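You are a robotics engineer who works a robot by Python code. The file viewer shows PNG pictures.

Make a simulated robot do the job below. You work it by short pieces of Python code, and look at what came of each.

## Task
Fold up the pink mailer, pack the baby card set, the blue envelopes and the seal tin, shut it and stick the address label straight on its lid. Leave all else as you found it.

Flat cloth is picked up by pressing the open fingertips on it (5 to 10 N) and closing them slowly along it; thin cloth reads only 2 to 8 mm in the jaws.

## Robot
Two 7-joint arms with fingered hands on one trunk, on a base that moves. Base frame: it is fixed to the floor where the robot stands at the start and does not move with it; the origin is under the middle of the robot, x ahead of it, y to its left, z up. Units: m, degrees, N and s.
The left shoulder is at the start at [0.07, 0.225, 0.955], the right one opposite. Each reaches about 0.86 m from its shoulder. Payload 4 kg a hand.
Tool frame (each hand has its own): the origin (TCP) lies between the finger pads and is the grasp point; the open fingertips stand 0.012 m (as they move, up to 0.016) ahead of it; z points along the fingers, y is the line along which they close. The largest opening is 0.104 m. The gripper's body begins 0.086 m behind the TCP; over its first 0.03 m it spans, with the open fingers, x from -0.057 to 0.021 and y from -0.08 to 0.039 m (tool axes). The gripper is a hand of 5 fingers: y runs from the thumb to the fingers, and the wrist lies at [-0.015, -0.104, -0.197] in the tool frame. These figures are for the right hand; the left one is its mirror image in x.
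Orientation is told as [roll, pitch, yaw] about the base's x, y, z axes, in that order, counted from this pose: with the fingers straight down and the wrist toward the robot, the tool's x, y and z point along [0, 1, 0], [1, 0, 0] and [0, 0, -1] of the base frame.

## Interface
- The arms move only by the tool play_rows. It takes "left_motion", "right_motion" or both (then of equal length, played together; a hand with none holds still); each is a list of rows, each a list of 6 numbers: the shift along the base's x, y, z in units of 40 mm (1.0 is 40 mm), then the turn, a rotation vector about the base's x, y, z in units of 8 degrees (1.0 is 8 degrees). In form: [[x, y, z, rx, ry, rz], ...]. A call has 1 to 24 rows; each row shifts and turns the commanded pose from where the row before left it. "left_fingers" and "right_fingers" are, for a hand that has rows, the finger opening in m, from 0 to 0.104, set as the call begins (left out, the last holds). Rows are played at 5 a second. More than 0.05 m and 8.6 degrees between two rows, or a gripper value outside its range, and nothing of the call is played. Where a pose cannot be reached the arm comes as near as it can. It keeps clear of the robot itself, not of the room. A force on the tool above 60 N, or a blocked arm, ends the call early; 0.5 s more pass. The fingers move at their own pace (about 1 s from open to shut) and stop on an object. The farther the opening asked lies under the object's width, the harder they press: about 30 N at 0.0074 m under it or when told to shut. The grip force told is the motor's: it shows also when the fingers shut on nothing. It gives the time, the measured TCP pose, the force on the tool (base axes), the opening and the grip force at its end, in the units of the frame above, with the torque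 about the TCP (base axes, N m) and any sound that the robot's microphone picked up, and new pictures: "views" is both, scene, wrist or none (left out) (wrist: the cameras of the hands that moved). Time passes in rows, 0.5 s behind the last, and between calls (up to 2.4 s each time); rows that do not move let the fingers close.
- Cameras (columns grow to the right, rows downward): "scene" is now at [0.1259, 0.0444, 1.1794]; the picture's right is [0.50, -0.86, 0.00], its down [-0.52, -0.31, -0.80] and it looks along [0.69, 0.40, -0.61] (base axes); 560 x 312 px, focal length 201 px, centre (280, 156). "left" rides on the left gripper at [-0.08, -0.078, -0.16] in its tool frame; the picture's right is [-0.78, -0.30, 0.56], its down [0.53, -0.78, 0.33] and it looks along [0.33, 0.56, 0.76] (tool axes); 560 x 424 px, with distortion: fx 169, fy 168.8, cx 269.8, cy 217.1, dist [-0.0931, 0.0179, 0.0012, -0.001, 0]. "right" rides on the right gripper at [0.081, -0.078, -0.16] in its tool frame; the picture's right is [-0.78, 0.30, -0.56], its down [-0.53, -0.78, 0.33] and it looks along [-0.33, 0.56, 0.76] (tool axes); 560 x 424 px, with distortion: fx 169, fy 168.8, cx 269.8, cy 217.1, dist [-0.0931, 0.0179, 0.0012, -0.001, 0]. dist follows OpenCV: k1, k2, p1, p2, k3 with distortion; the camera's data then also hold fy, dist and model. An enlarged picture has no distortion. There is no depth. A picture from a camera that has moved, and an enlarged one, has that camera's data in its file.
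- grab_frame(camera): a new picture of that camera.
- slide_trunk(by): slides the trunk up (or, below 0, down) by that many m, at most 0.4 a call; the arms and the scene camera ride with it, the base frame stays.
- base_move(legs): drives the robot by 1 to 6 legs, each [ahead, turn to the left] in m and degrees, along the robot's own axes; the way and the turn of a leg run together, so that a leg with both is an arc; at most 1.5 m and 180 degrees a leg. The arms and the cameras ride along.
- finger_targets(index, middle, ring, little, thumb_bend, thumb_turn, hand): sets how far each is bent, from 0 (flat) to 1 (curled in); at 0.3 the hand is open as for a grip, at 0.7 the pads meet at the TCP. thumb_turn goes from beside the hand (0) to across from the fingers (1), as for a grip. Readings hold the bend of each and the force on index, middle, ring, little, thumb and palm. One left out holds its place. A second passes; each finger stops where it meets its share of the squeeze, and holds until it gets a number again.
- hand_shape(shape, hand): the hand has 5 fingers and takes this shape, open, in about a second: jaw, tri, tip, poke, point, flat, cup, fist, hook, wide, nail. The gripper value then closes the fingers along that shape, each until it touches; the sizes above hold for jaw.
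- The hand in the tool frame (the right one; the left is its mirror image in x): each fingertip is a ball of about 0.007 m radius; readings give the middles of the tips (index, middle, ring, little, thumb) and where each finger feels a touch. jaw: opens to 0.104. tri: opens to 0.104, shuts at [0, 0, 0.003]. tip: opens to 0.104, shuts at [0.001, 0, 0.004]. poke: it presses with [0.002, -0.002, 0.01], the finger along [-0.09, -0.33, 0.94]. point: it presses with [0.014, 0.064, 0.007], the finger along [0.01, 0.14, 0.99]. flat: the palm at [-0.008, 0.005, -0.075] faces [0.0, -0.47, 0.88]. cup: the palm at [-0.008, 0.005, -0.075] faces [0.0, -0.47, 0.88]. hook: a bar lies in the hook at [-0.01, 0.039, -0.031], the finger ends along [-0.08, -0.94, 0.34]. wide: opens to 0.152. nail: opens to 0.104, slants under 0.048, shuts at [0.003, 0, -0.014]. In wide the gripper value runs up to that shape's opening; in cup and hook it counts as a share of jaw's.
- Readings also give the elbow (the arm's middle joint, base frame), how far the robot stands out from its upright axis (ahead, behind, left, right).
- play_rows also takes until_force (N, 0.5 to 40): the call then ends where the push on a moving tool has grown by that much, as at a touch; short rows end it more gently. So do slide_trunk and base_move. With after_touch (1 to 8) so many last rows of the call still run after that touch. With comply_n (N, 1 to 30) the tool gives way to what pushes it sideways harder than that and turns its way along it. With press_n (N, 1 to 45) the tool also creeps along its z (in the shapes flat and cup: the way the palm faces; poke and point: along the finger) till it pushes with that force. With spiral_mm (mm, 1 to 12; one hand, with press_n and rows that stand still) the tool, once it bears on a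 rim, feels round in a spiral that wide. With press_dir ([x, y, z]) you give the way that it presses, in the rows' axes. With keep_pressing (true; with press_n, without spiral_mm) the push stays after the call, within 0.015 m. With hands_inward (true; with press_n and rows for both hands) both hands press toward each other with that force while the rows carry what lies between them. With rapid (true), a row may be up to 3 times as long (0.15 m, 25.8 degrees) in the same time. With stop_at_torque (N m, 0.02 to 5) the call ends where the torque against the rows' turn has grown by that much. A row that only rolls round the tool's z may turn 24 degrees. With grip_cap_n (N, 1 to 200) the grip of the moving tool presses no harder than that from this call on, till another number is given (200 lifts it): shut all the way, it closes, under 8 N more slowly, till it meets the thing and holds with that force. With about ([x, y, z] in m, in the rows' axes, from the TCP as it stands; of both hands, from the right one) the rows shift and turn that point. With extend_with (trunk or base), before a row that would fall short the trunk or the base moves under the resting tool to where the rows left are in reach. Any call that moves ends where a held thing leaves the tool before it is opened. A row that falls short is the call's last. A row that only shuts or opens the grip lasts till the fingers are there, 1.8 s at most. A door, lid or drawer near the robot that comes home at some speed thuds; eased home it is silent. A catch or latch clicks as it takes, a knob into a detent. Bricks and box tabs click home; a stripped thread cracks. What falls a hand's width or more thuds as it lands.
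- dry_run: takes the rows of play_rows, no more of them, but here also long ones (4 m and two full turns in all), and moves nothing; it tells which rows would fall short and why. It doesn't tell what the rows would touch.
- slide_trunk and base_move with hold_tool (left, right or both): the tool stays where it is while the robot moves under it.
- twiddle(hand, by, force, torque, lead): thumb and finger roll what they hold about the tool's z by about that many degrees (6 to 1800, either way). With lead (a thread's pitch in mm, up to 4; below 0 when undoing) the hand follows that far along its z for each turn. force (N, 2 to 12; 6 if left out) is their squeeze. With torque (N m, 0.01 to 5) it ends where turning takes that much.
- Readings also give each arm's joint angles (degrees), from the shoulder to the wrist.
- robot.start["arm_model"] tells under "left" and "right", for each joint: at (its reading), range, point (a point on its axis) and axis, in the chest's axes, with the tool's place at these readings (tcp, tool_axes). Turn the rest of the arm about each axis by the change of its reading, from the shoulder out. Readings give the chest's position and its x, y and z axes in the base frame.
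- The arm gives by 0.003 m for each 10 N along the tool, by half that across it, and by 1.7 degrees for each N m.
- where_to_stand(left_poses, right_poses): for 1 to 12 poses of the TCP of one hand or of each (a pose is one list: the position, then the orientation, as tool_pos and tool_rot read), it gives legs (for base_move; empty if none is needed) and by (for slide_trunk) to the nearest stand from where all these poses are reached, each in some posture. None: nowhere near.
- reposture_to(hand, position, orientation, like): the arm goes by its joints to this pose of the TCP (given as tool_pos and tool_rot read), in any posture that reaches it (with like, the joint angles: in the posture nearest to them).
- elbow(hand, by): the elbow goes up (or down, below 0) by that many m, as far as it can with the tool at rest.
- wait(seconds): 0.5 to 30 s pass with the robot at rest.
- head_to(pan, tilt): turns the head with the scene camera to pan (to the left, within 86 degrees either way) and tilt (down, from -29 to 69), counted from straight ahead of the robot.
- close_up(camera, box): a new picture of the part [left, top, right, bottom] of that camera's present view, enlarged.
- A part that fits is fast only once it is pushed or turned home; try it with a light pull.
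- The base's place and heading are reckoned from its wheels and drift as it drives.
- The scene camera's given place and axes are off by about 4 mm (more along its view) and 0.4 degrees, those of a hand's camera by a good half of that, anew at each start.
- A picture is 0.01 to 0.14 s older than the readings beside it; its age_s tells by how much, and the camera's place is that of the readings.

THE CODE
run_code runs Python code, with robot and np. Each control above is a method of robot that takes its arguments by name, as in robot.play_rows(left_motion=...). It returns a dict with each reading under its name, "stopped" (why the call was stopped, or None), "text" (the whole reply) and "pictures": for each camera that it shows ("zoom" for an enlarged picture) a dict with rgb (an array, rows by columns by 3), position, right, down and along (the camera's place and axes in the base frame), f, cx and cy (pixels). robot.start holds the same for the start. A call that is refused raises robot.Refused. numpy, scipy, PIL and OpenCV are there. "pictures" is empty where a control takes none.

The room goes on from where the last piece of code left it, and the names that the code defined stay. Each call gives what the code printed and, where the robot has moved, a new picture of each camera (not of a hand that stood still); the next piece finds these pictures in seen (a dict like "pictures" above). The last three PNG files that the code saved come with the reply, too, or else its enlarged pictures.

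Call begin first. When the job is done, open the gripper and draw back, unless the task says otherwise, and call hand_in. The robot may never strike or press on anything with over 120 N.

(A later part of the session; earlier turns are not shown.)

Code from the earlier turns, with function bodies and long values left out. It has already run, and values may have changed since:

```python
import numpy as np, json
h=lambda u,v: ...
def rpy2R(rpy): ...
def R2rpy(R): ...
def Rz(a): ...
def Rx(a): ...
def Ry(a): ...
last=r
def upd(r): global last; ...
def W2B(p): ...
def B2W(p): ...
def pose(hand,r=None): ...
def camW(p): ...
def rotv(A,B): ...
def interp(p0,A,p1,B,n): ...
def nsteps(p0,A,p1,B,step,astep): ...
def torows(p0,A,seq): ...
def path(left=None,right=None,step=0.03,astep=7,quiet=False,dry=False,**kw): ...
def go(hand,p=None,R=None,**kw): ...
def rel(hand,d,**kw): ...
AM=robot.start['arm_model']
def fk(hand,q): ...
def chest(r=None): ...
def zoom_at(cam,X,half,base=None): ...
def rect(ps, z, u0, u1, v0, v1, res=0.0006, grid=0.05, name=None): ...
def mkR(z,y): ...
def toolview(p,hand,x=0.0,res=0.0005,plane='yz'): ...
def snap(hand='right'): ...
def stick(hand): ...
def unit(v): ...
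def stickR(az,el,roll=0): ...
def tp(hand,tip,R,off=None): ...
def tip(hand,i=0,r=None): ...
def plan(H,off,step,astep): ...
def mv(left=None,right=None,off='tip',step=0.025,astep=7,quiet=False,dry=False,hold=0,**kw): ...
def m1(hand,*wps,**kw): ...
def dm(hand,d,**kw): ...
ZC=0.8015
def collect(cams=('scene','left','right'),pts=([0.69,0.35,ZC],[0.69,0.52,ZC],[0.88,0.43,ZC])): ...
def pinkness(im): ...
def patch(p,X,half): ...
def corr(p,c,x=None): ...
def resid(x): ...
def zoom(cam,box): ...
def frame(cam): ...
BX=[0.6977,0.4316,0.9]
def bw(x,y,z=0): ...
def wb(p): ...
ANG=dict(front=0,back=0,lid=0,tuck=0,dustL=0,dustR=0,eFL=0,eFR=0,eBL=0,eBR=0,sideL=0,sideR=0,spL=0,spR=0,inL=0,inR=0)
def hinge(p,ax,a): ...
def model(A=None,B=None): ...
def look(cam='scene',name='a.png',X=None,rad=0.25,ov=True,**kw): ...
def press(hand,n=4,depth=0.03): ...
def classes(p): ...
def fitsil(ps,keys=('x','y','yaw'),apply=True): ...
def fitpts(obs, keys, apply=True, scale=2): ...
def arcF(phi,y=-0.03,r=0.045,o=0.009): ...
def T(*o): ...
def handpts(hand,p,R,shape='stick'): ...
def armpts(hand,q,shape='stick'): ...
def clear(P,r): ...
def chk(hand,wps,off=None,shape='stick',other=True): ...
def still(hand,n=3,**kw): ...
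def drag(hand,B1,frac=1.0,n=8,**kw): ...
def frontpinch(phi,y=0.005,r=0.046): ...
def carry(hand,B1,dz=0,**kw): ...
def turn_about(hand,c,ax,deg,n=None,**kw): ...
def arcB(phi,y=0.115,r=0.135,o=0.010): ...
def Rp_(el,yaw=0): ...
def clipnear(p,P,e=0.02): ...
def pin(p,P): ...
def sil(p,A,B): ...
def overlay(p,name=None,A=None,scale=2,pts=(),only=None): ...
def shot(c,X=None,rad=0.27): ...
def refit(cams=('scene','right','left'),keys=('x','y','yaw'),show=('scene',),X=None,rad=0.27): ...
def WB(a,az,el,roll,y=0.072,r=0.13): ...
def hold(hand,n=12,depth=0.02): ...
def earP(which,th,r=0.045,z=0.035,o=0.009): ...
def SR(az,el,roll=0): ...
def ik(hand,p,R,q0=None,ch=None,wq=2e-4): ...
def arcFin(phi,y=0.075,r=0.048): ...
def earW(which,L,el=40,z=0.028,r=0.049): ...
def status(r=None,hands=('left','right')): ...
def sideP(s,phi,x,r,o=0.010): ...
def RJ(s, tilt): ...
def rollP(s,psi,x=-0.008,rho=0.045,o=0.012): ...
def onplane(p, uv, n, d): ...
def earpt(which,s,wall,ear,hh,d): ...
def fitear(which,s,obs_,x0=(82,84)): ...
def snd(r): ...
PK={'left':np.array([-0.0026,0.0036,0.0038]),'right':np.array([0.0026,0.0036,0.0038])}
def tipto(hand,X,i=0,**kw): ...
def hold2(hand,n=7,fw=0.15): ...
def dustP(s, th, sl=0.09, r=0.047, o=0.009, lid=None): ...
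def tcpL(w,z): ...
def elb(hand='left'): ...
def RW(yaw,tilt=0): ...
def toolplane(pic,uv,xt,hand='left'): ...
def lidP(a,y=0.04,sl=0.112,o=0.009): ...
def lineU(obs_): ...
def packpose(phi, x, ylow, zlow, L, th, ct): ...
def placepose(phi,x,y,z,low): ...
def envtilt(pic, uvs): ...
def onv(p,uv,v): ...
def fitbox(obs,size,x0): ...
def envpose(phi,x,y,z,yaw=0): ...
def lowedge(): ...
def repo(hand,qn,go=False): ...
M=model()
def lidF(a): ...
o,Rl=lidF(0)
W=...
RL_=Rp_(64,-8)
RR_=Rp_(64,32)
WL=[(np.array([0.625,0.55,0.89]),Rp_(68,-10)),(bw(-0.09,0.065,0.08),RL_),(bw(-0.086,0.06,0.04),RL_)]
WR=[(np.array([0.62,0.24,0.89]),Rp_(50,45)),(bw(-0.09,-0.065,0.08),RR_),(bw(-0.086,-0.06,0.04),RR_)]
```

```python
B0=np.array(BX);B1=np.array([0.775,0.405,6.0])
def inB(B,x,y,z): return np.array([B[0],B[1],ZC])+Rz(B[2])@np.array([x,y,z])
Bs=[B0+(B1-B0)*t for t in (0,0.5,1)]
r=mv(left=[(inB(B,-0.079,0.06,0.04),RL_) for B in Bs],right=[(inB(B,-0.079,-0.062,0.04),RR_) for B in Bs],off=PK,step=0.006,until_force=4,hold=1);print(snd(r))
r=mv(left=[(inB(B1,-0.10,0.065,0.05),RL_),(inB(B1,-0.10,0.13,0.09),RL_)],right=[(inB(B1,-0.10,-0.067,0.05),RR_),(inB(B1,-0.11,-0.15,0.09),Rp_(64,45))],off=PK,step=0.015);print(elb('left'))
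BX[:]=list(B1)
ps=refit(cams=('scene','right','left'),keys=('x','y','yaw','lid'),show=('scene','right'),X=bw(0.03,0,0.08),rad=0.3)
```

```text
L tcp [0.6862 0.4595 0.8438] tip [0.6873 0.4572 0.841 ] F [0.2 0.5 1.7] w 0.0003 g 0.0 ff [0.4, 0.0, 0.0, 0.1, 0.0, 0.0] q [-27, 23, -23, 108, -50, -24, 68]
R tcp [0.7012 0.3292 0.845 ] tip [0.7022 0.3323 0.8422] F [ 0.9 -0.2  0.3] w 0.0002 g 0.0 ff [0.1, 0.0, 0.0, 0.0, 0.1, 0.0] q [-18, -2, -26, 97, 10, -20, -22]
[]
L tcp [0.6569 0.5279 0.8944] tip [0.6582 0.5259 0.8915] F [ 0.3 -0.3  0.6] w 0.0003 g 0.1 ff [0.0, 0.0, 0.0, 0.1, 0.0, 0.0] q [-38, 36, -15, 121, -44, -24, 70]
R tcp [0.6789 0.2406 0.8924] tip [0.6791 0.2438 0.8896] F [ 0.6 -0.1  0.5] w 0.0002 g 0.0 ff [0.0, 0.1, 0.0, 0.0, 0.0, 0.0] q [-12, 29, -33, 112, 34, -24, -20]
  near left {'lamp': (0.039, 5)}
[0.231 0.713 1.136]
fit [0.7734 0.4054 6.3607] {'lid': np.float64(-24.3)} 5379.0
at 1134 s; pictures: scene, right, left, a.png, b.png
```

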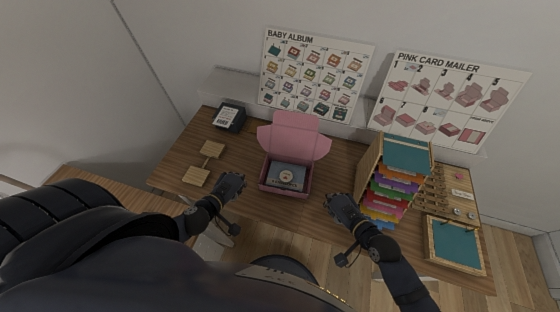

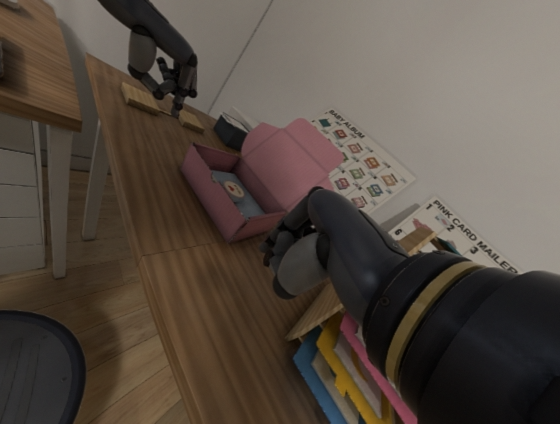

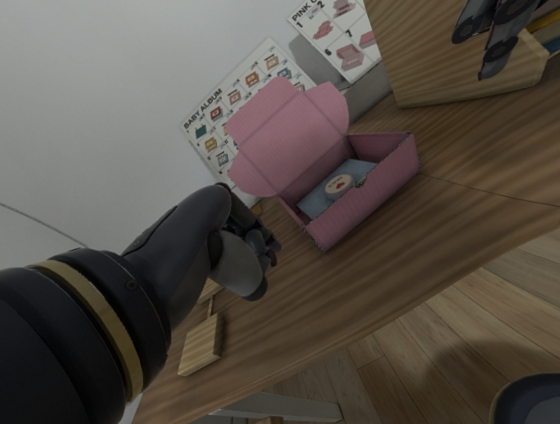

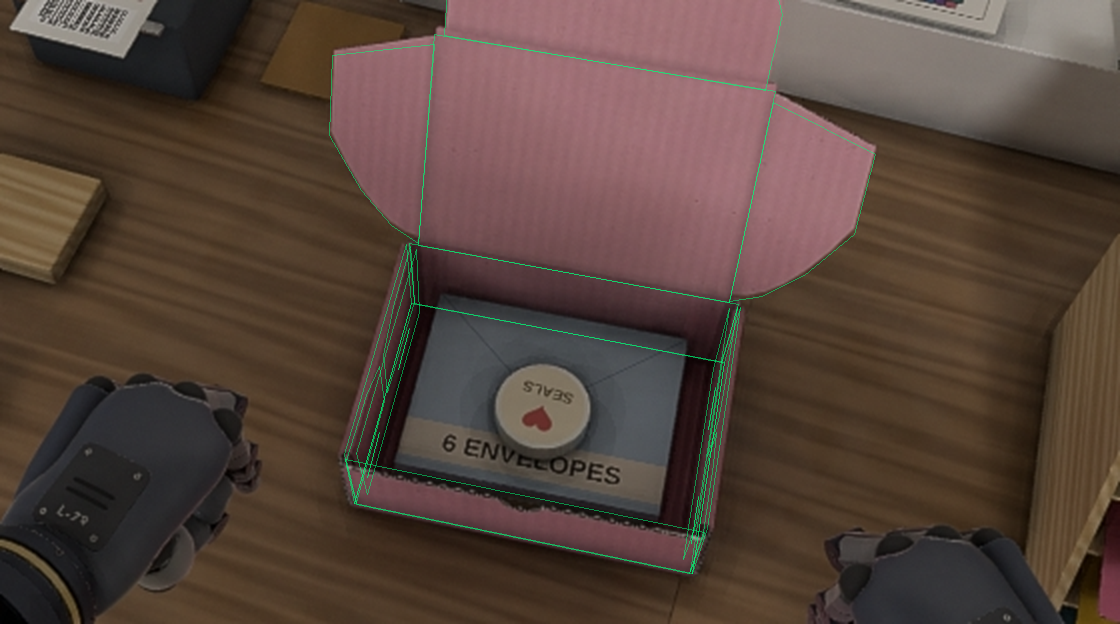

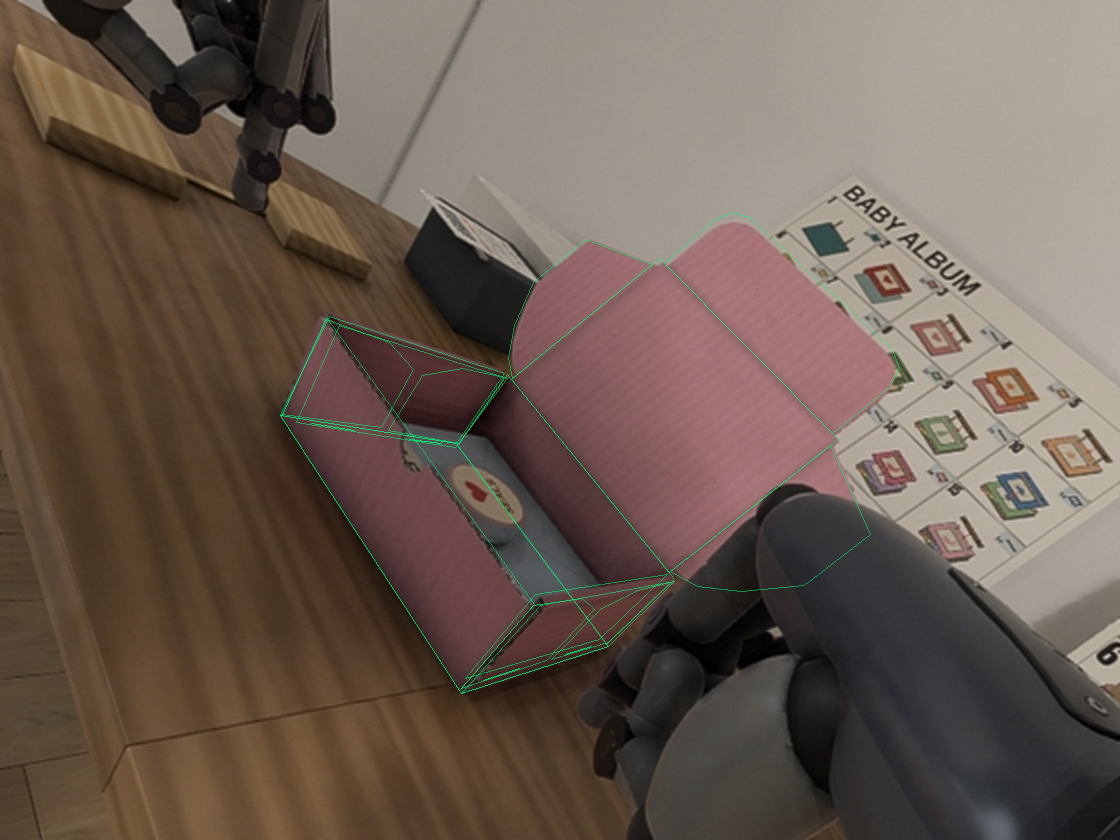

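```python
r=m1('left',(np.array([0.72,0.56,0.97]),Rp_(75,-5)),off='tcp',step=0.02);print(elb('left'))
upd(robot.hand_shape(shape='jaw',hand='left'))
a0=ANG['lid']
Rc=Rp_(88,BX[2])
W=[(np.array([0.80,0.50,1.06]),Rp_(80,0)),(lidP(a0,0.01,0.175,0)+[0,0,0.045],Rc)]
W2=[(lidP(a,0.01,0.175,0),Rp_(min(88,90-a*0.8),BX[2])) for a in (a0,-10,10,30,50)]
chk('left',W+W2,off=np.zeros(3),shape='x')
r=m1('left',*W,off='tcp',step=0.025,left_fingers=0.045,grip_cap_n=30,hold=1);print(elb('left'))
look('right','a.png',X=lidP(a0,0.01,0.175,0),rad=0.15,ov=False);look('left','b.png',X=lidP(a0,0.01,0.175,0),rad=0.12,ov=False)
```

```text
L tcp [0.7214 0.5582 0.9681] tip [0.7222 0.5563 0.9649] F [-0.3 -0.1 -1.1] w 0.0003 g 0.0 ff [0.0, 0.0, 0.0, 0.0, 0.0, 0.1] q [-18, 59, -21, 130, -3, -48, 61]
[0.345 0.801 1.184]
[0.8  0.5  1.06] [17, 43, -29, 129, 15, -81, 47] err 0.000 0.0 {} other 0.262
[0.913 0.431 1.07 ] [41, 23, -38, 100, 15, -90, 45] err 0.000 0.0 {} other 0.284
[0.913 0.431 1.025] [37, 23, -40, 97, 13, -84, 47] err 0.000 0.0 {} other 0.248
[0.872 0.426 1.038] [34, 25, -40, 107, 12, -90, 49] err 0.000 0.0 {} other 0.240
[0.812 0.42  1.039] [26, 28, -43, 121, 2, -93, 55] err 0.000 0.0 {} other 0.205
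[0.755 0.413 1.019] [12, 33, -55, 130, -27, -85, 67] err 0.000 0.0 {} other 0.153
[0.708 0.408 0.981] [4, 36, -68, 123, -61, -80, 87] err 0.000 0.0 {} other 0.077
L tcp [0.9112 0.433  1.07  ] tip [0.9409 0.4306 1.0665] F [-1.1  0.5 -0.4] w 0.0448 g 0.1 ff [0.0, 0.1, 0.0, 0.0, 0.0, 0.0] q [40, 22, -38, 100, 14, -91, 45]
[0.594 0.627 1.134]
at 1142 s; pictures: scene, left, a.png, b.png
```

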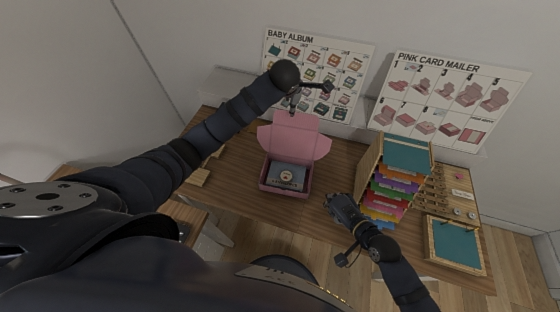

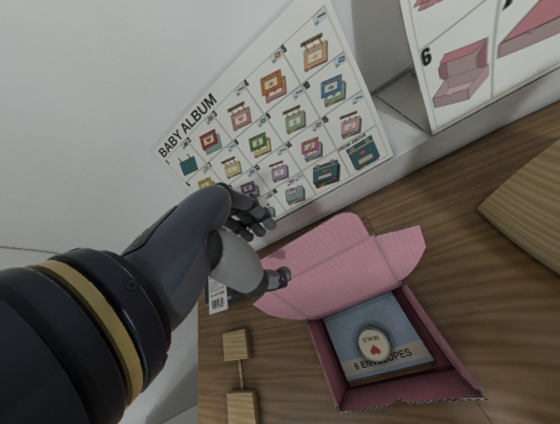

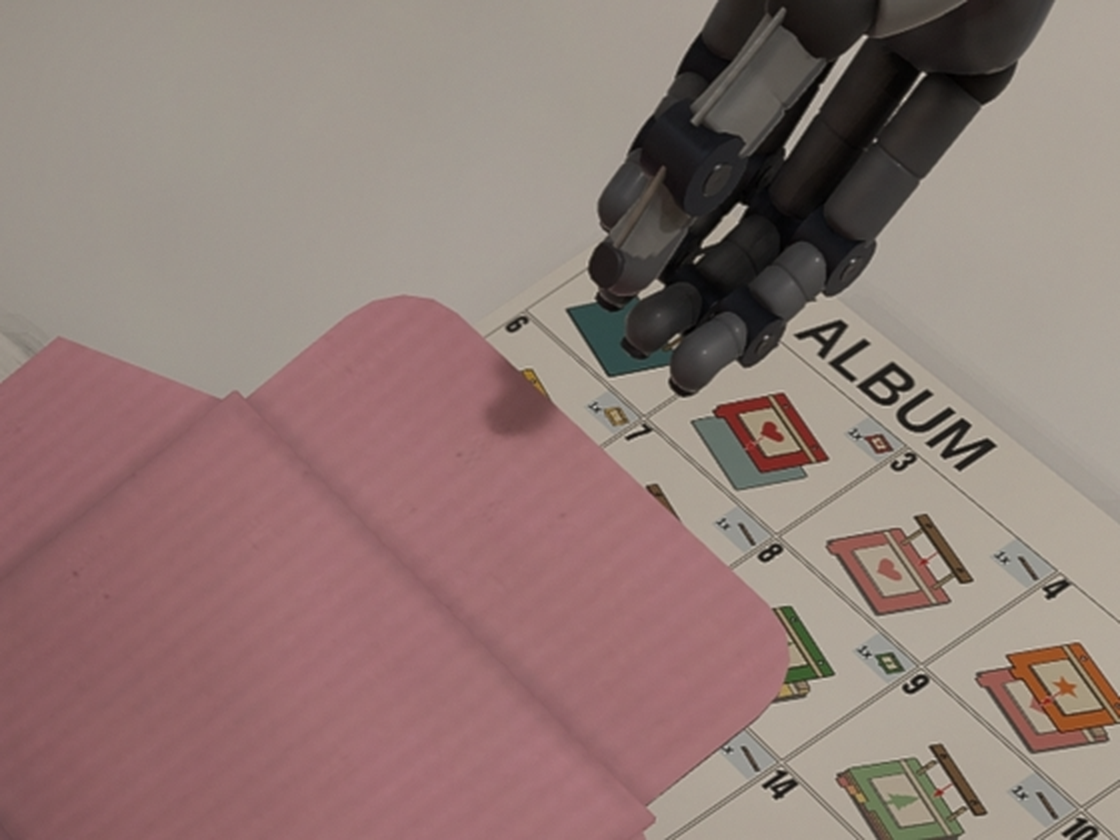

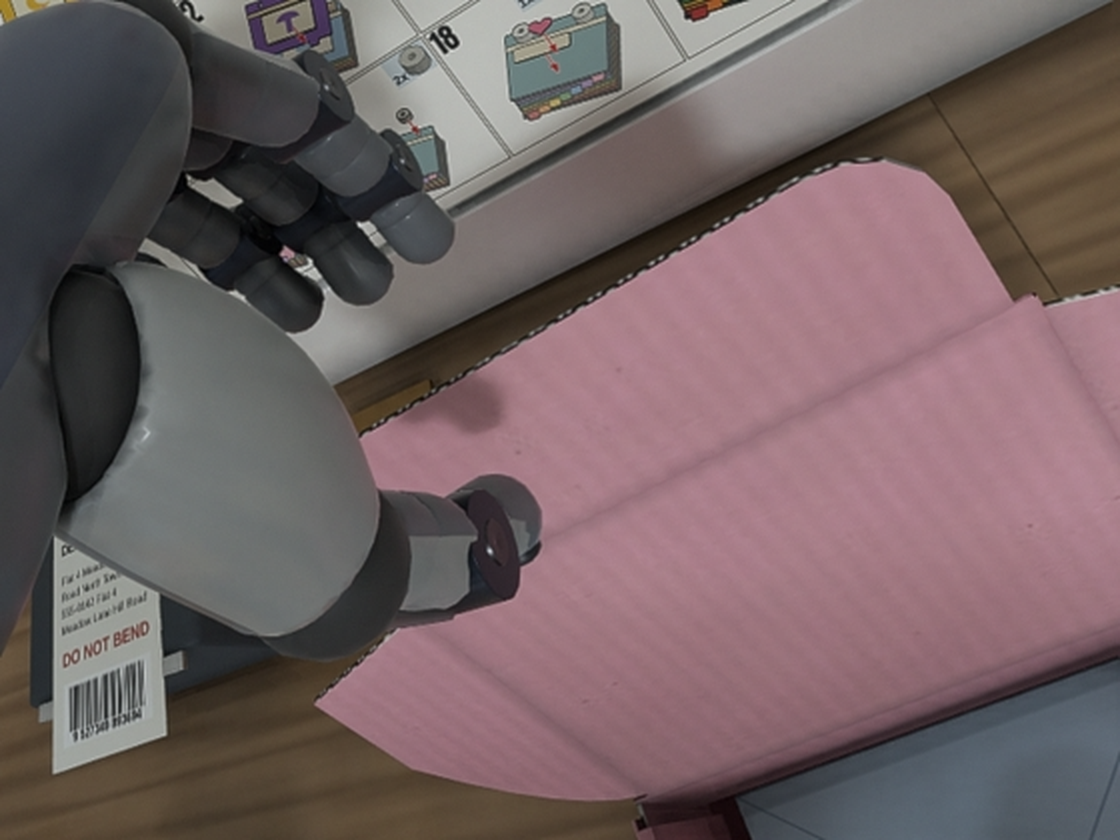

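```python
FO=np.array([0,0.0295,0.003])
def arc(As,sl=0.166): return [(lidP(a,0.01,sl,-0.009),Rp_(min(88,95-a*0.75),BX[2])) for a in As]
r=m1('left',(lidP(a0,0.01,0.175,0)+[0.005,0,-0.008],Rc),off='tcp',step=0.01,until_force=2)
r=m1('left',*arc([-25,-12,0,12,24,36,46,53]),off=FO,step=0.012,astep=4,hold=3);print(elb('left'),snd(r))
pa=look('right','a.png',X=bw(0,0,0.12),rad=0.2,ov=False)
r=m1('left',*arc([44,32,20,10]),off=FO,step=0.012,astep=4,hold=1)
r=m1('left',(pose('left')[0]+[0.0,0,0.05],Rp_(85,0)),off='tcp',step=0.015,left_fingers=0.06)
ANG['lid']=18
ps=refit(cams=('scene','right','left'),keys=('x','y','yaw','lid','tuck'),show=(),X=bw(0.03,0,0.12),rad=0.3)
overlay(ps['scene'],'b.png');overlay(ps['right'],'c.png')
```

```text
L tcp [0.9195 0.4298 1.0163] tip [0.9491 0.4271 1.0127] F [ 0.6 -0.3 -0.2] w 0.0448 g 0.0 ff [0.0, 0.1, 0.0, 0.1, 0.0, 0.1] q [37, 22, -40, 95, 12, -82, 46]
L tcp [0.689  0.4078 0.9611] tip [0.7152 0.4057 0.9742] F [0.6 0.2 0.3] w 0.0448 g 0.1 ff [0.4, 0.1, 0.0, 0.0, 0.0, 0.0] q [-1, 35, -65, 124, -58, -78, 85]
[0.385 0.697 1.082] []
L tcp [0.7924 0.4188 1.0337] tip [0.8222 0.4167 1.0305] F [ 0.1  0.4 -0.2] w 0.0447 g 0.1 ff [0.0, 0.0, 0.0, 0.0, 0.0, 0.1] q [24, 26, -41, 122, 5, -98, 53]
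L tcp [0.7905 0.417  1.0831] tip [0.8281 0.4111 1.0831] F [ 0.3  0.9 -0.3] w 0.0592 g 0.1 ff [0.0, 0.0, 0.0, 0.0, 0.0, 0.0] q [29, 28, -39, 128, 12, -100, 48]
fit [0.7715 0.4054 7.1635] {'lid': np.float64(24.8), 'tuck': np.float64(1.0)} 4542.0
at 1155 s; pictures: scene, left, a.png, b.png, c.png
```

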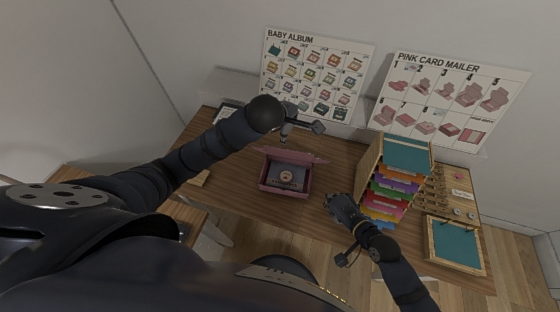

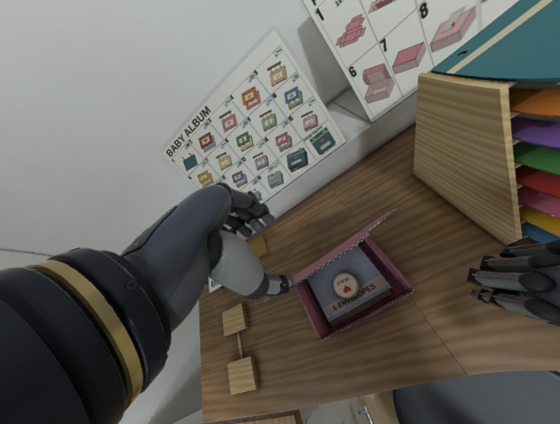

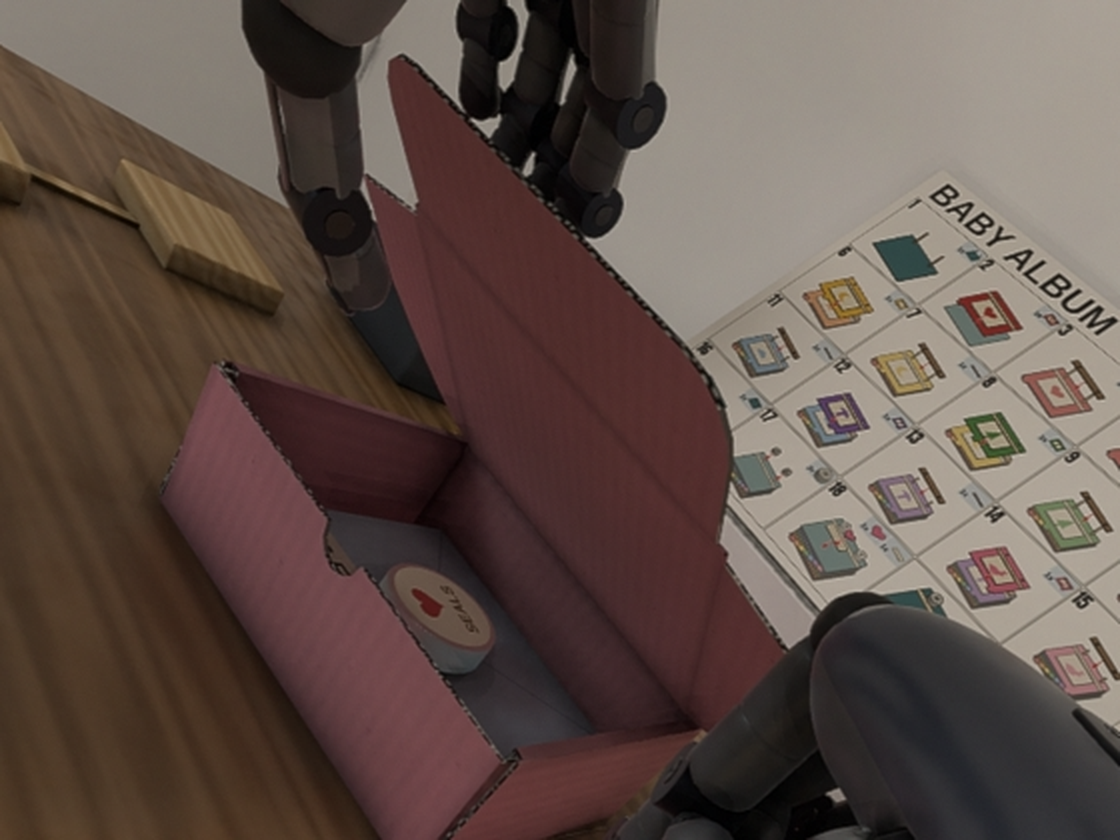

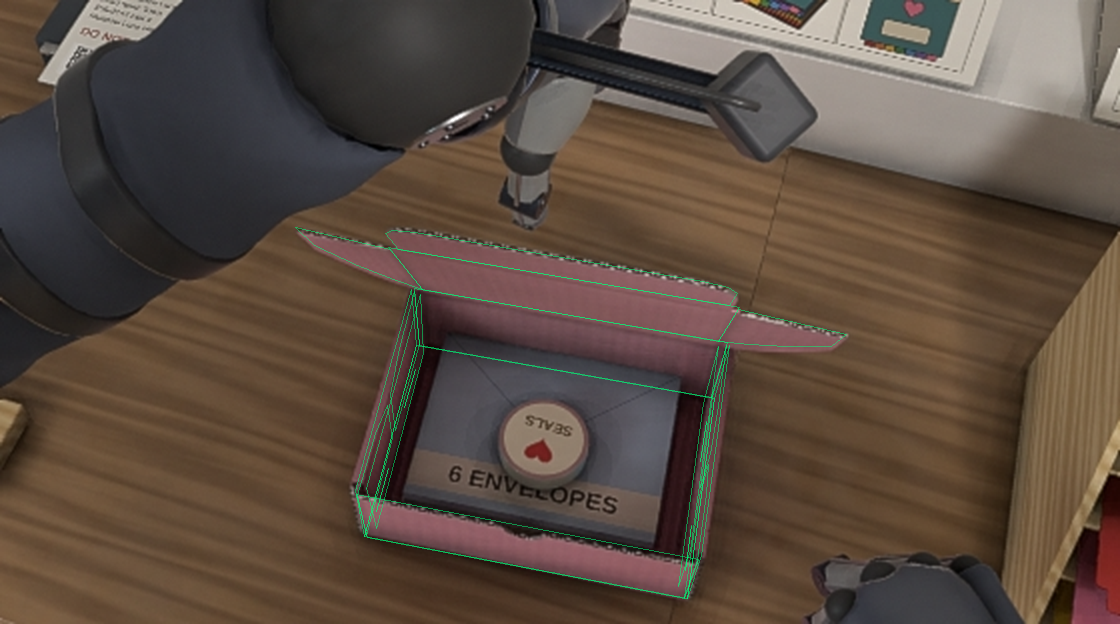

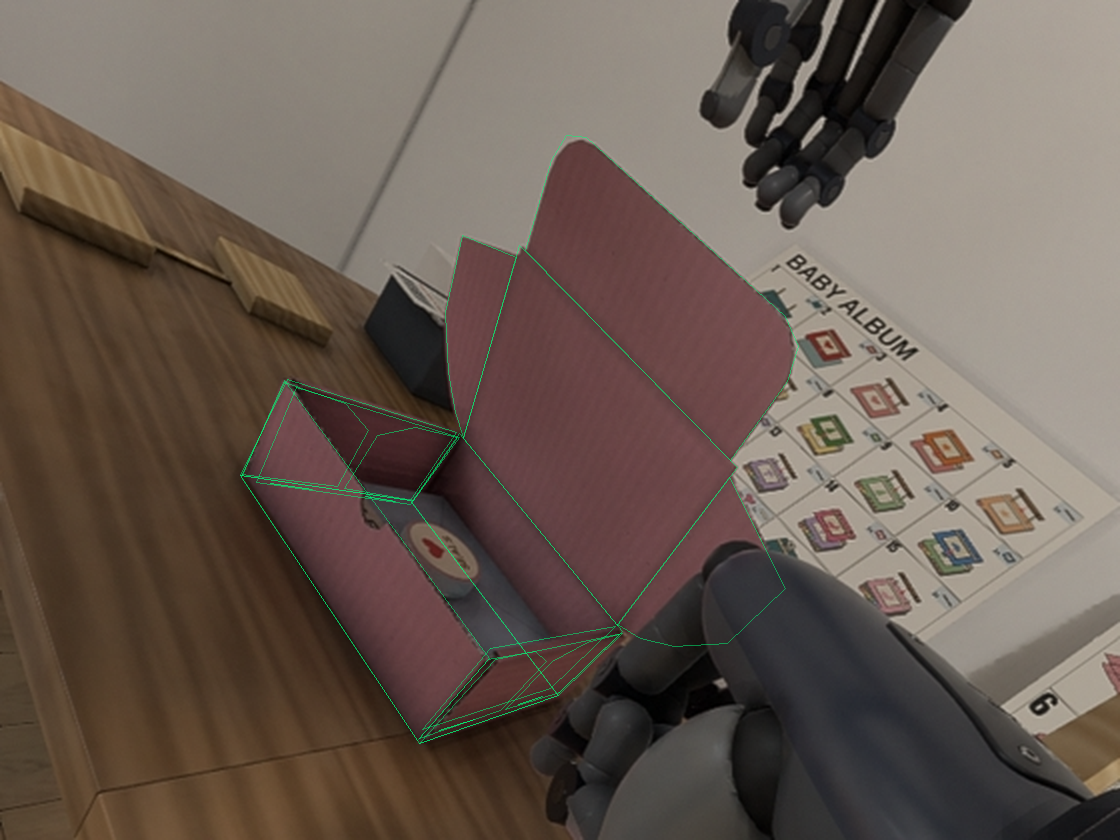

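```python
def flapF(s,th,lid):
    o,Rl=lidF(lid);es,y,nl=Rl[:,0],Rl[:,1],Rl[:,2];c,s_=np.cos(np.radians(th)),np.sin(np.radians(th))
    return o+s*0.088*y,es,s*y*c+nl*s_,-s*y*s_+nl*c
def pinchD(s,th,lid,sl=0.088,r=0.043,psi=15,back=0):
    o,es,er,nf=flapF(s,th,lid);z=-es*np.cos(np.radians(psi))-er*np.sin(np.radians(psi));R=mkR(z,-nf)
    return o+es*sl+er*r-z*(0.003+back),R
WR=[(np.array([0.62,0.10,0.90]),Rp_(55,50))]
chk('right',WR,off=PK['right'],shape='x')
r=m1('right',*WR,off=PK['right'],step=0.02)
W=[pinchD(-1,0,25,back=0.12),pinchD(-1,0,25,back=0.05),pinchD(-1,0,25)]+[pinchD(-1,t,l) for t,l in ((25,22),(50,19),(75,17),(100,17),(115,17))]
chk('left',W,off=np.zeros(3),shape='x')
m1('left',*W,off='tcp',dry=True,step=0.08,astep=15)
```

```text
[0.62 0.1  0.9 ] [-12, 66, -49, 109, 27, 22, 6] err 0.000 0.0 {} other 0.340
R tcp [0.62   0.0914 0.9012] tip [0.6202 0.095  0.8988] F [-0.6  0.1  0.2] w 0.0002 g 0.1 ff [0.0, 0.0, 0.1, 0.0, 0.0, 0.0] q [1, 70, -65, 109, 42, 26, -5]
[0.775 0.242 1.055] [32, -4, -70, 100, -37, -111, 59] err 0.000 0.0 {} other 0.139
[0.8   0.263 0.994] [32, 1, -72, 94, -33, -103, 68] err 0.000 0.0 {} other 0.097
[0.818 0.278 0.95 ] [31, 3, -72, 88, -33, -95, 73] err 0.000 0.0 {} other 0.085
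[0.804 0.281 0.945] [34, 14, -78, 98, -24, -84, 58] err 0.000 0.0 {} other 0.086
[0.793 0.291 0.943] [40, 25, -84, 106, -11, -69, 43] err 0.000 0.0 {} other 0.148
[0.785 0.307 0.942] [52, 34, -93, 110, 5, -50, 26] err 0.000 0.0 {} other 0.222
[0.782 0.326 0.942] [69, 38, -108, 108, 27, -29, 2] err 0.000 0.0 {} other 0.236
[0.784 0.337 0.943] [88, 31, -131, 104, 40, -12, -7] err 0.000 0.0 {} other 0.251
14 every row is in reach
left fingertips at the last pose, as now bent (base frame): [[0.8, -0.218, 0.933], [0.808, -0.23, 0.941], [0.814, -0.241, 0.953], [0.815, -0.249, 0.97], [0.863, -0.178, 0.946]]
at 1157 s; pictures: scene, right
```

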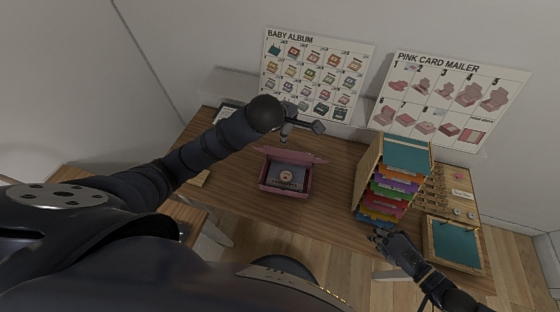

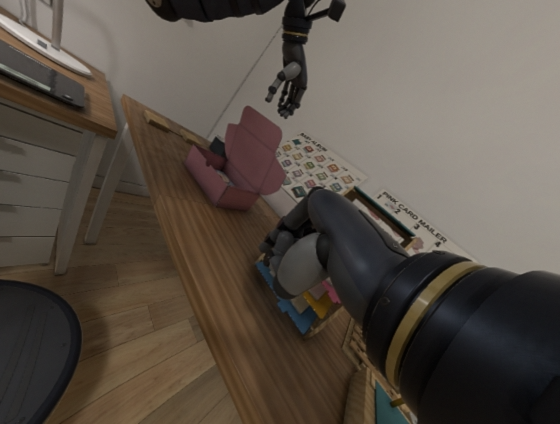

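```python
pp_,Rr=pinchD(-1,0,25,back=0.07)
r=m1('left',(np.array([0.80,0.32,1.07]),Rp_(80,3)),(np.array([0.795,0.265,1.04]),Rr),(pp_,Rr),off='tcp',step=0.02,left_fingers=0.03)
r=m1('left',pinchD(-1,0,25,back=0.02),off='tcp',step=0.01,until_force=1.5,hold=1)
Xf=pinchD(-1,0,25)[0]
f1=look('left','a.png',X=Xf,rad=0.1,ov=True);f2=look('right','b.png',X=Xf,rad=0.1,ov=True);f3=look('scene','c.png',X=Xf,rad=0.15,ov=True)
```

```text
L tcp [0.7958 0.2569 1.012 ] tip [0.8174 0.255  1.0149] F [ 0.8 -0.5 -0.2] w 0.0291 g 0.0 ff [0.0, 0.0, 0.0, 0.0, 0.1, 0.0] q [33, 0, -72, 96, -33, -106, 66]
L tcp [0.8076 0.2723 0.9661] tip [0.8291 0.2703 0.969 ] F [-0.3  0.2  0.2] w 0.0291 g 0.0 ff [0.0, 0.0, 0.0, 0.0, 0.1, 0.0] q [31, 3, -73, 91, -32, -99, 71]
at 1162 s; pictures: scene, left, a.png, b.png, c.png
```

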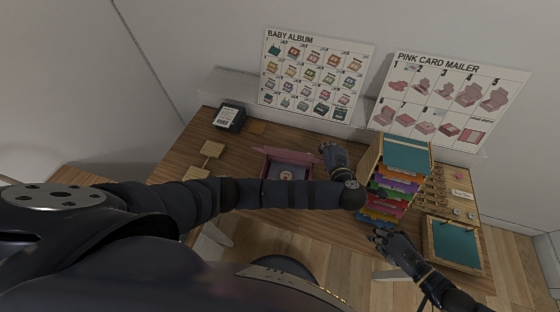

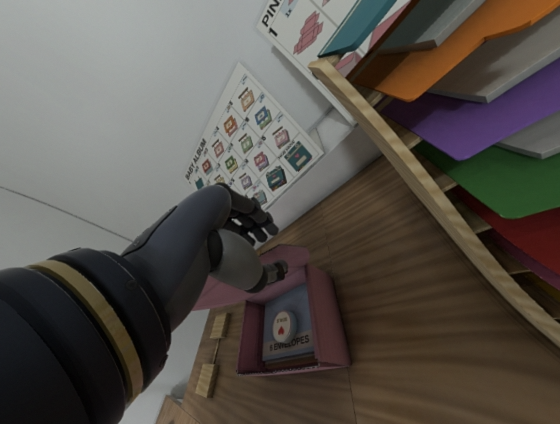

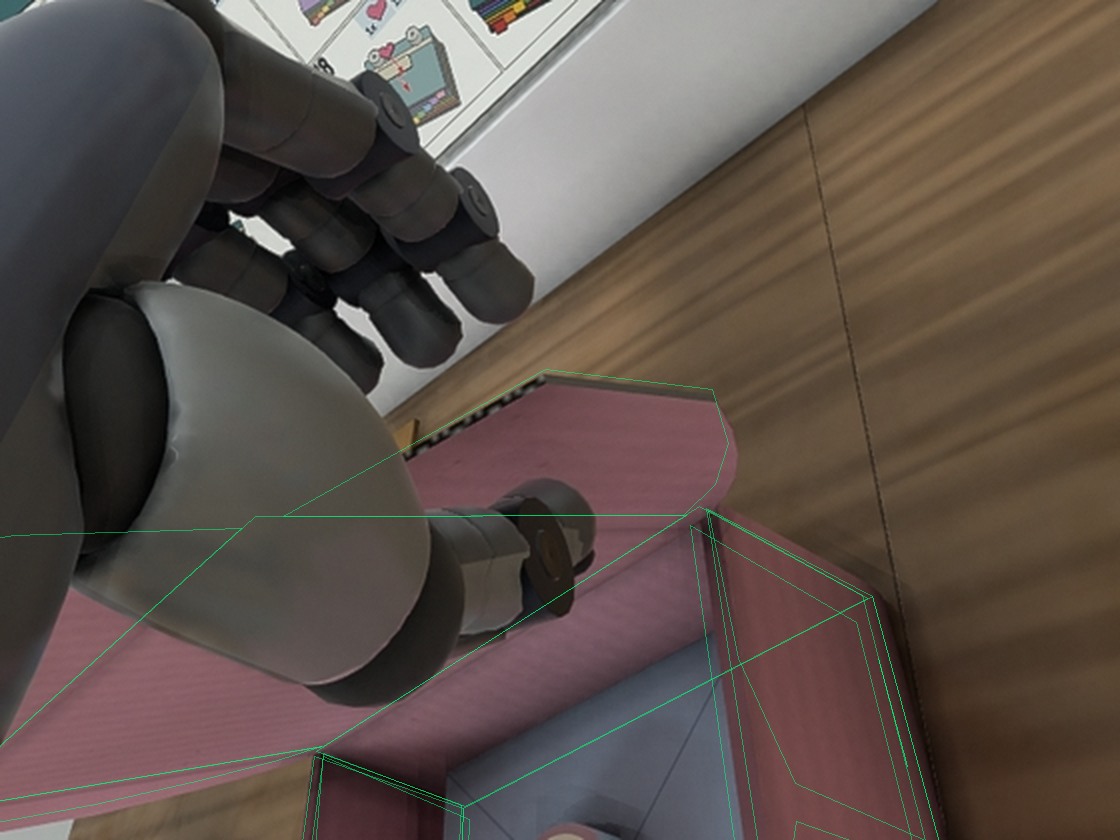

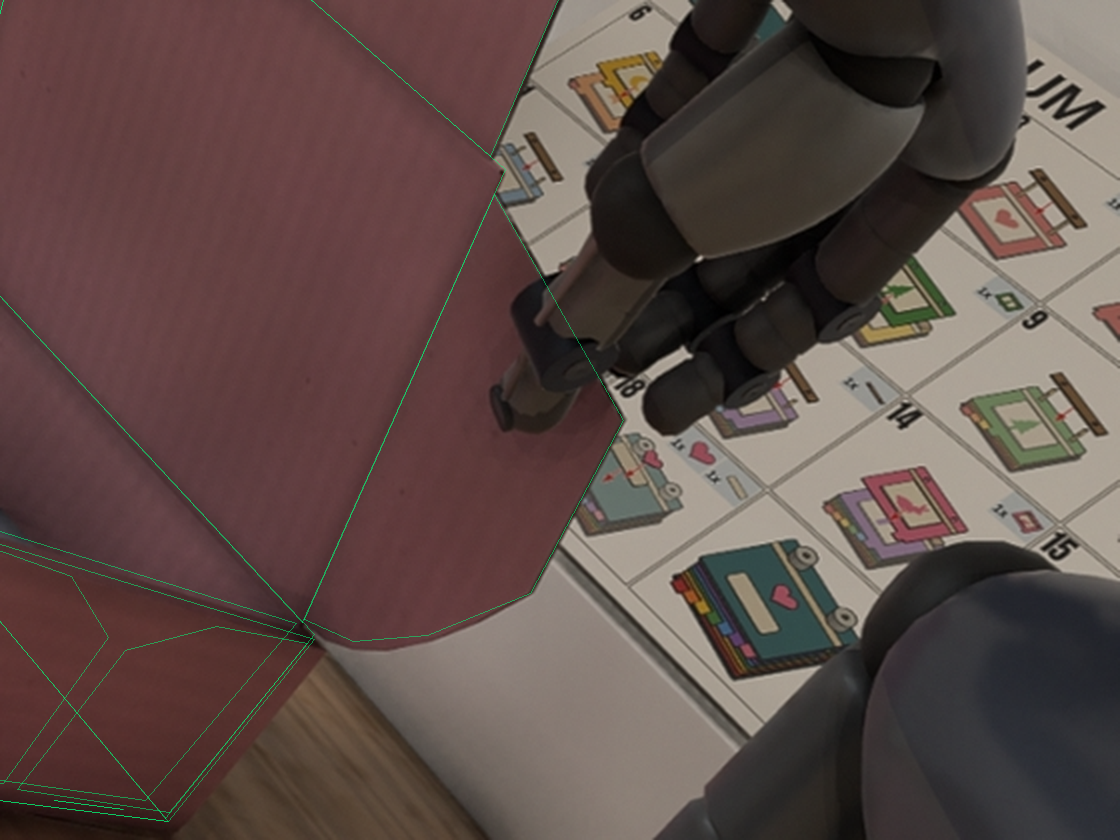

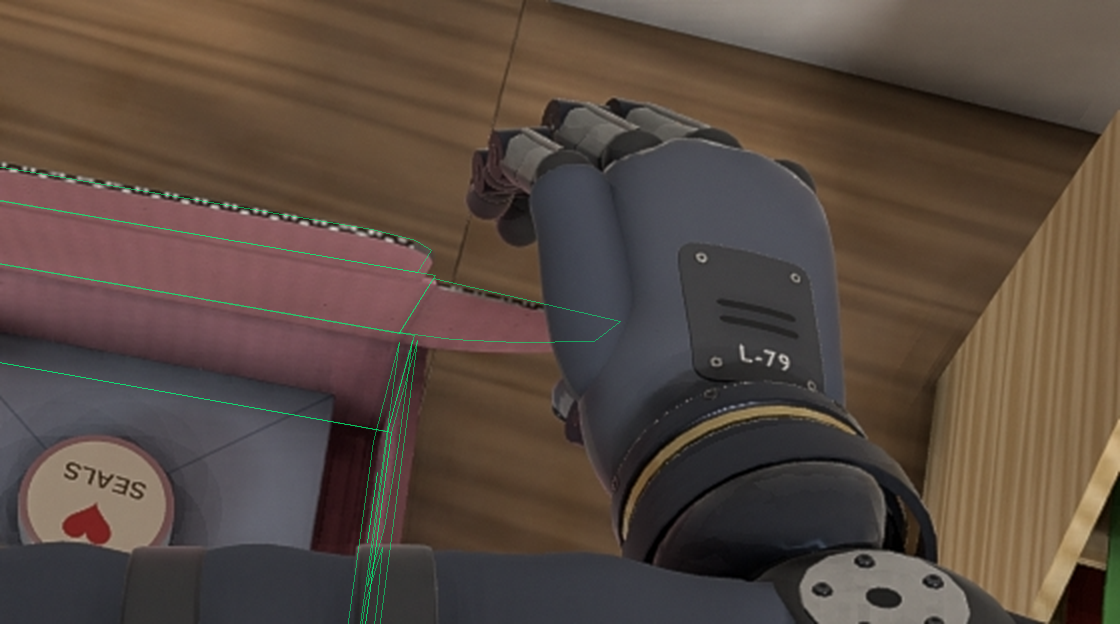

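```python
kw=dict(sl=0.086,r=0.041)
r=m1('left',pinchD(-1,0,25,**kw),off='tcp',step=0.006,until_force=1.5,hold=1)
r=still('left',5,left_fingers=0.0,grip_cap_n=22)
r=m1('left',*[pinchD(-1,t,l,**kw) for t,l in ((12,23),(25,21),(38,19),(50,18))],off='tcp',step=0.004,astep=4,hold=2);print(snd(r),last['left_moment'])
ANG.update(lid=18,dustR=50)
Xf=pinchD(-1,50,18)[0]
f1=look('left','a.png',X=Xf,rad=0.12,ov=True);f2=look('right','b.png',X=Xf,rad=0.14,ov=True);f3=look('scene','c.png',X=Xf,rad=0.2,ov=True)
```

```text
L tcp [0.8206 0.2794 0.9471] tip [0.8421 0.2775 0.9501] F [ 1.2 -0.7  0.4] w 0.0291 g 0.0 ff [0.0, 0.0, 0.0, 0.1, 0.0, 0.0] q [31, 4, -72, 87, -33, -95, 73]
L tcp [0.8205 0.2794 0.9473] tip [0.8276 0.274  0.944 ] F [ 0.1  0.1 -0.1] w 0.0001 g 22.0 ff [13.3, 4.6, 2.8, 0.0, 20.5, 0.0] q [31, 4, -72, 87, -33, -95, 73]
L tcp [0.7953 0.2959 0.9431] tip [0.7958 0.2887 0.9369] F [-0.6  0.1  0.5] w 0.0001 g 22.0 ff [15.6, 4.1, 0.7, 0.1, 20.4, 0.0] q [40, 25, -82, 107, -10, -68, 42]
[] [-0.09, 0.05, 0.04]
at 1170 s; pictures: scene, left, a.png, b.png, c.png
```

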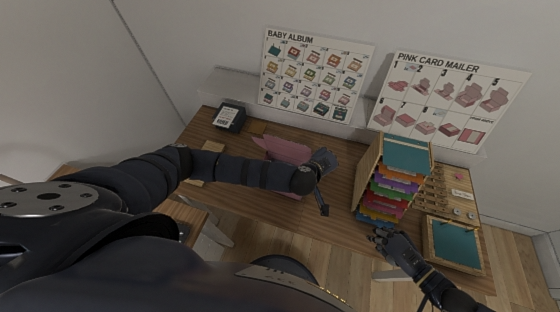

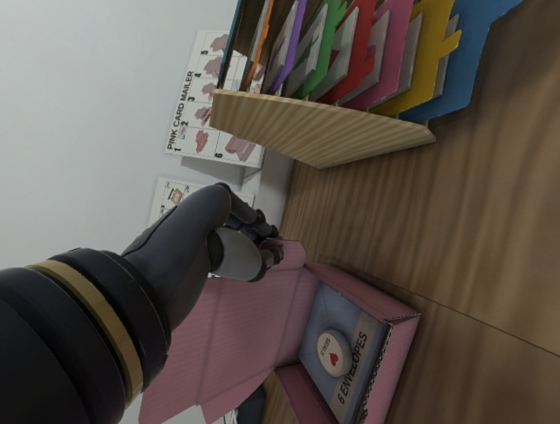

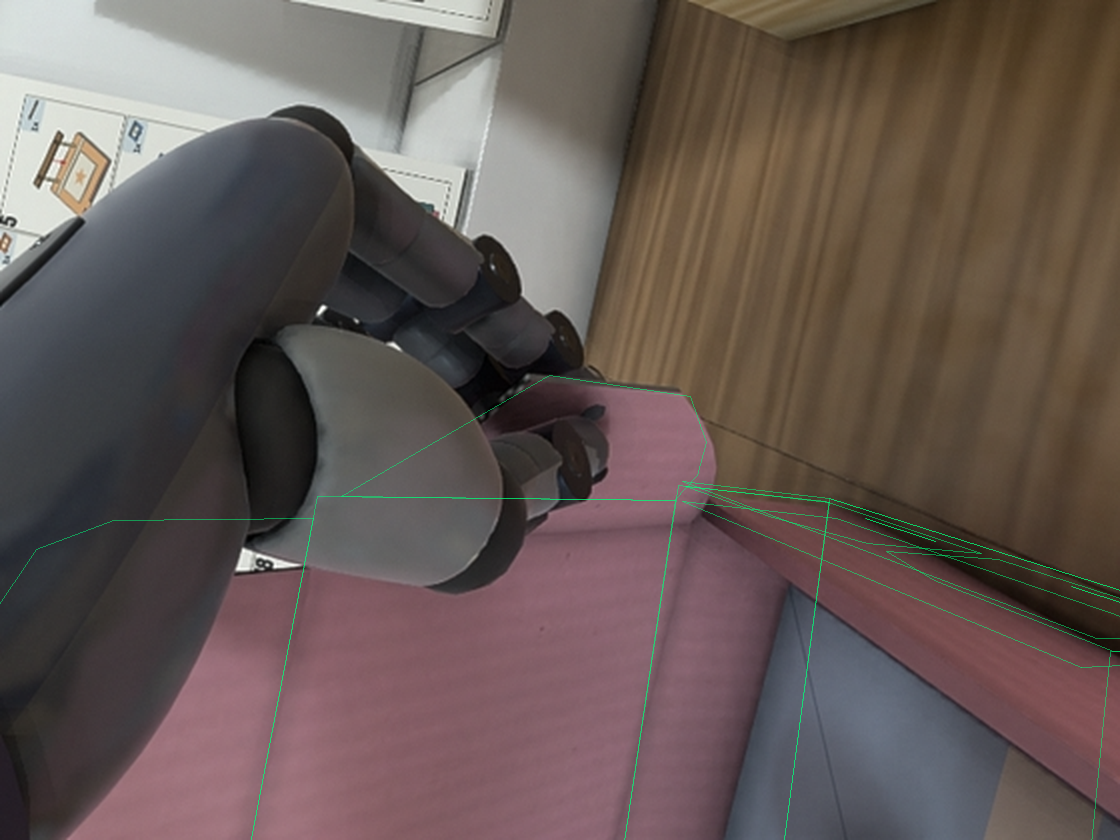

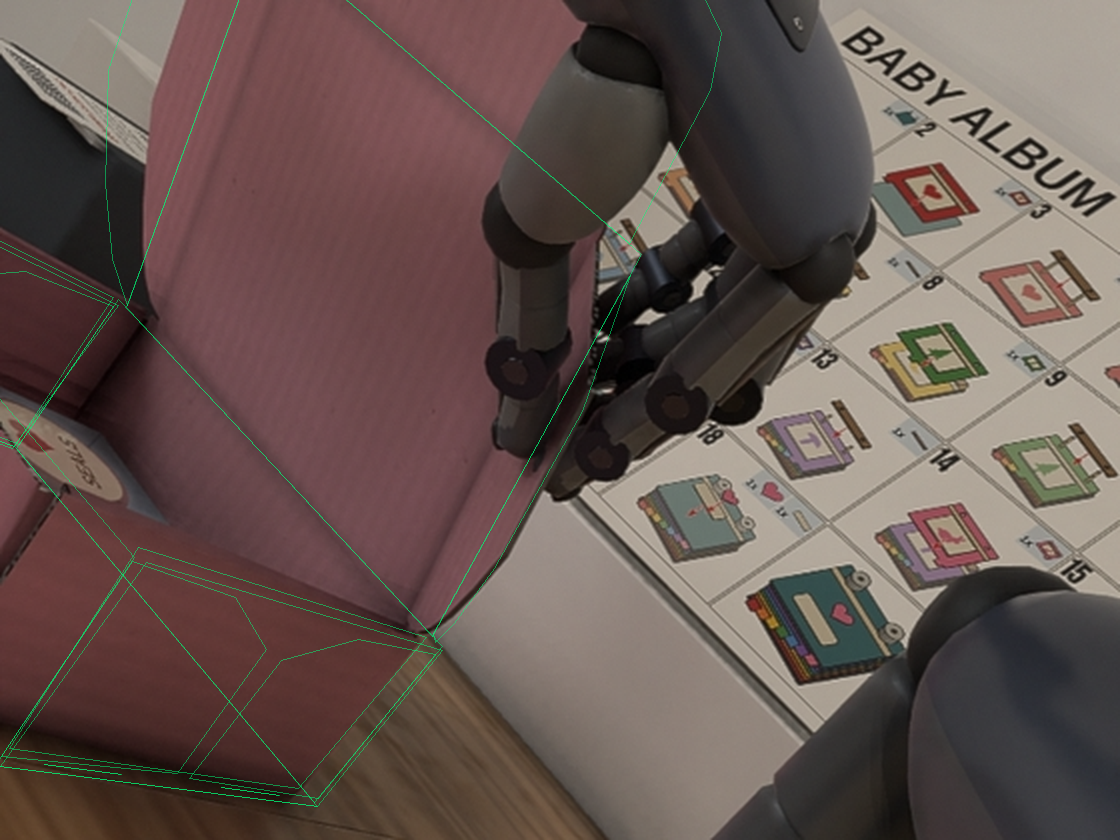

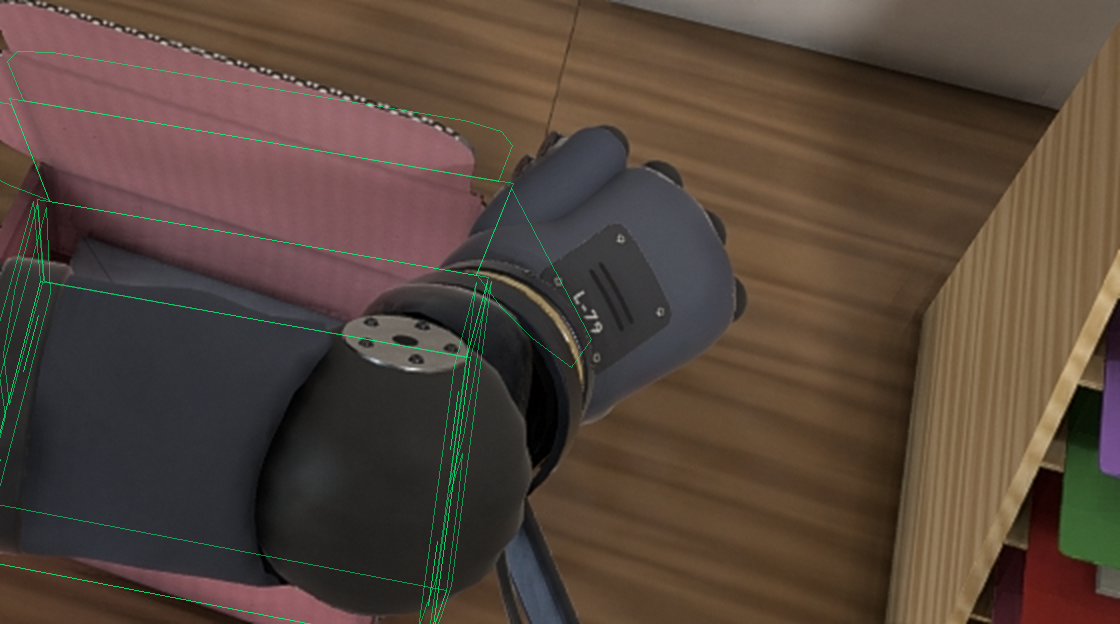

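```python
BX[2]-=6;BX[1]+=0.004;BX[0]+=0.006;ANG['dustR']=35
ps=refit(cams=('scene','right','left'),keys=('x','y','yaw','lid','dustR'),show=('scene','right','left'),X=bw(0.0,-0.02,0.08),rad=0.24)
p,R=pose('left');o,es,er,nf=flapF(-1,ANG['dustR'],ANG['lid']);t=tip('left',4)-o;print(t@es,t@er,t@nf, np.degrees(np.arctan2(R[:,1]@er,-R[:,1]@nf)))
```

```text
fit [ 0.7727  0.4188 -1.0936] {'lid': np.float64(16.6), 'dustR': np.float64(31.6)} 3000.0
0.08319724002358045 0.0387716438002393 0.0060696697059456 10.319587369144234
at 1170 s; pictures: a.png, b.png, c.png
```

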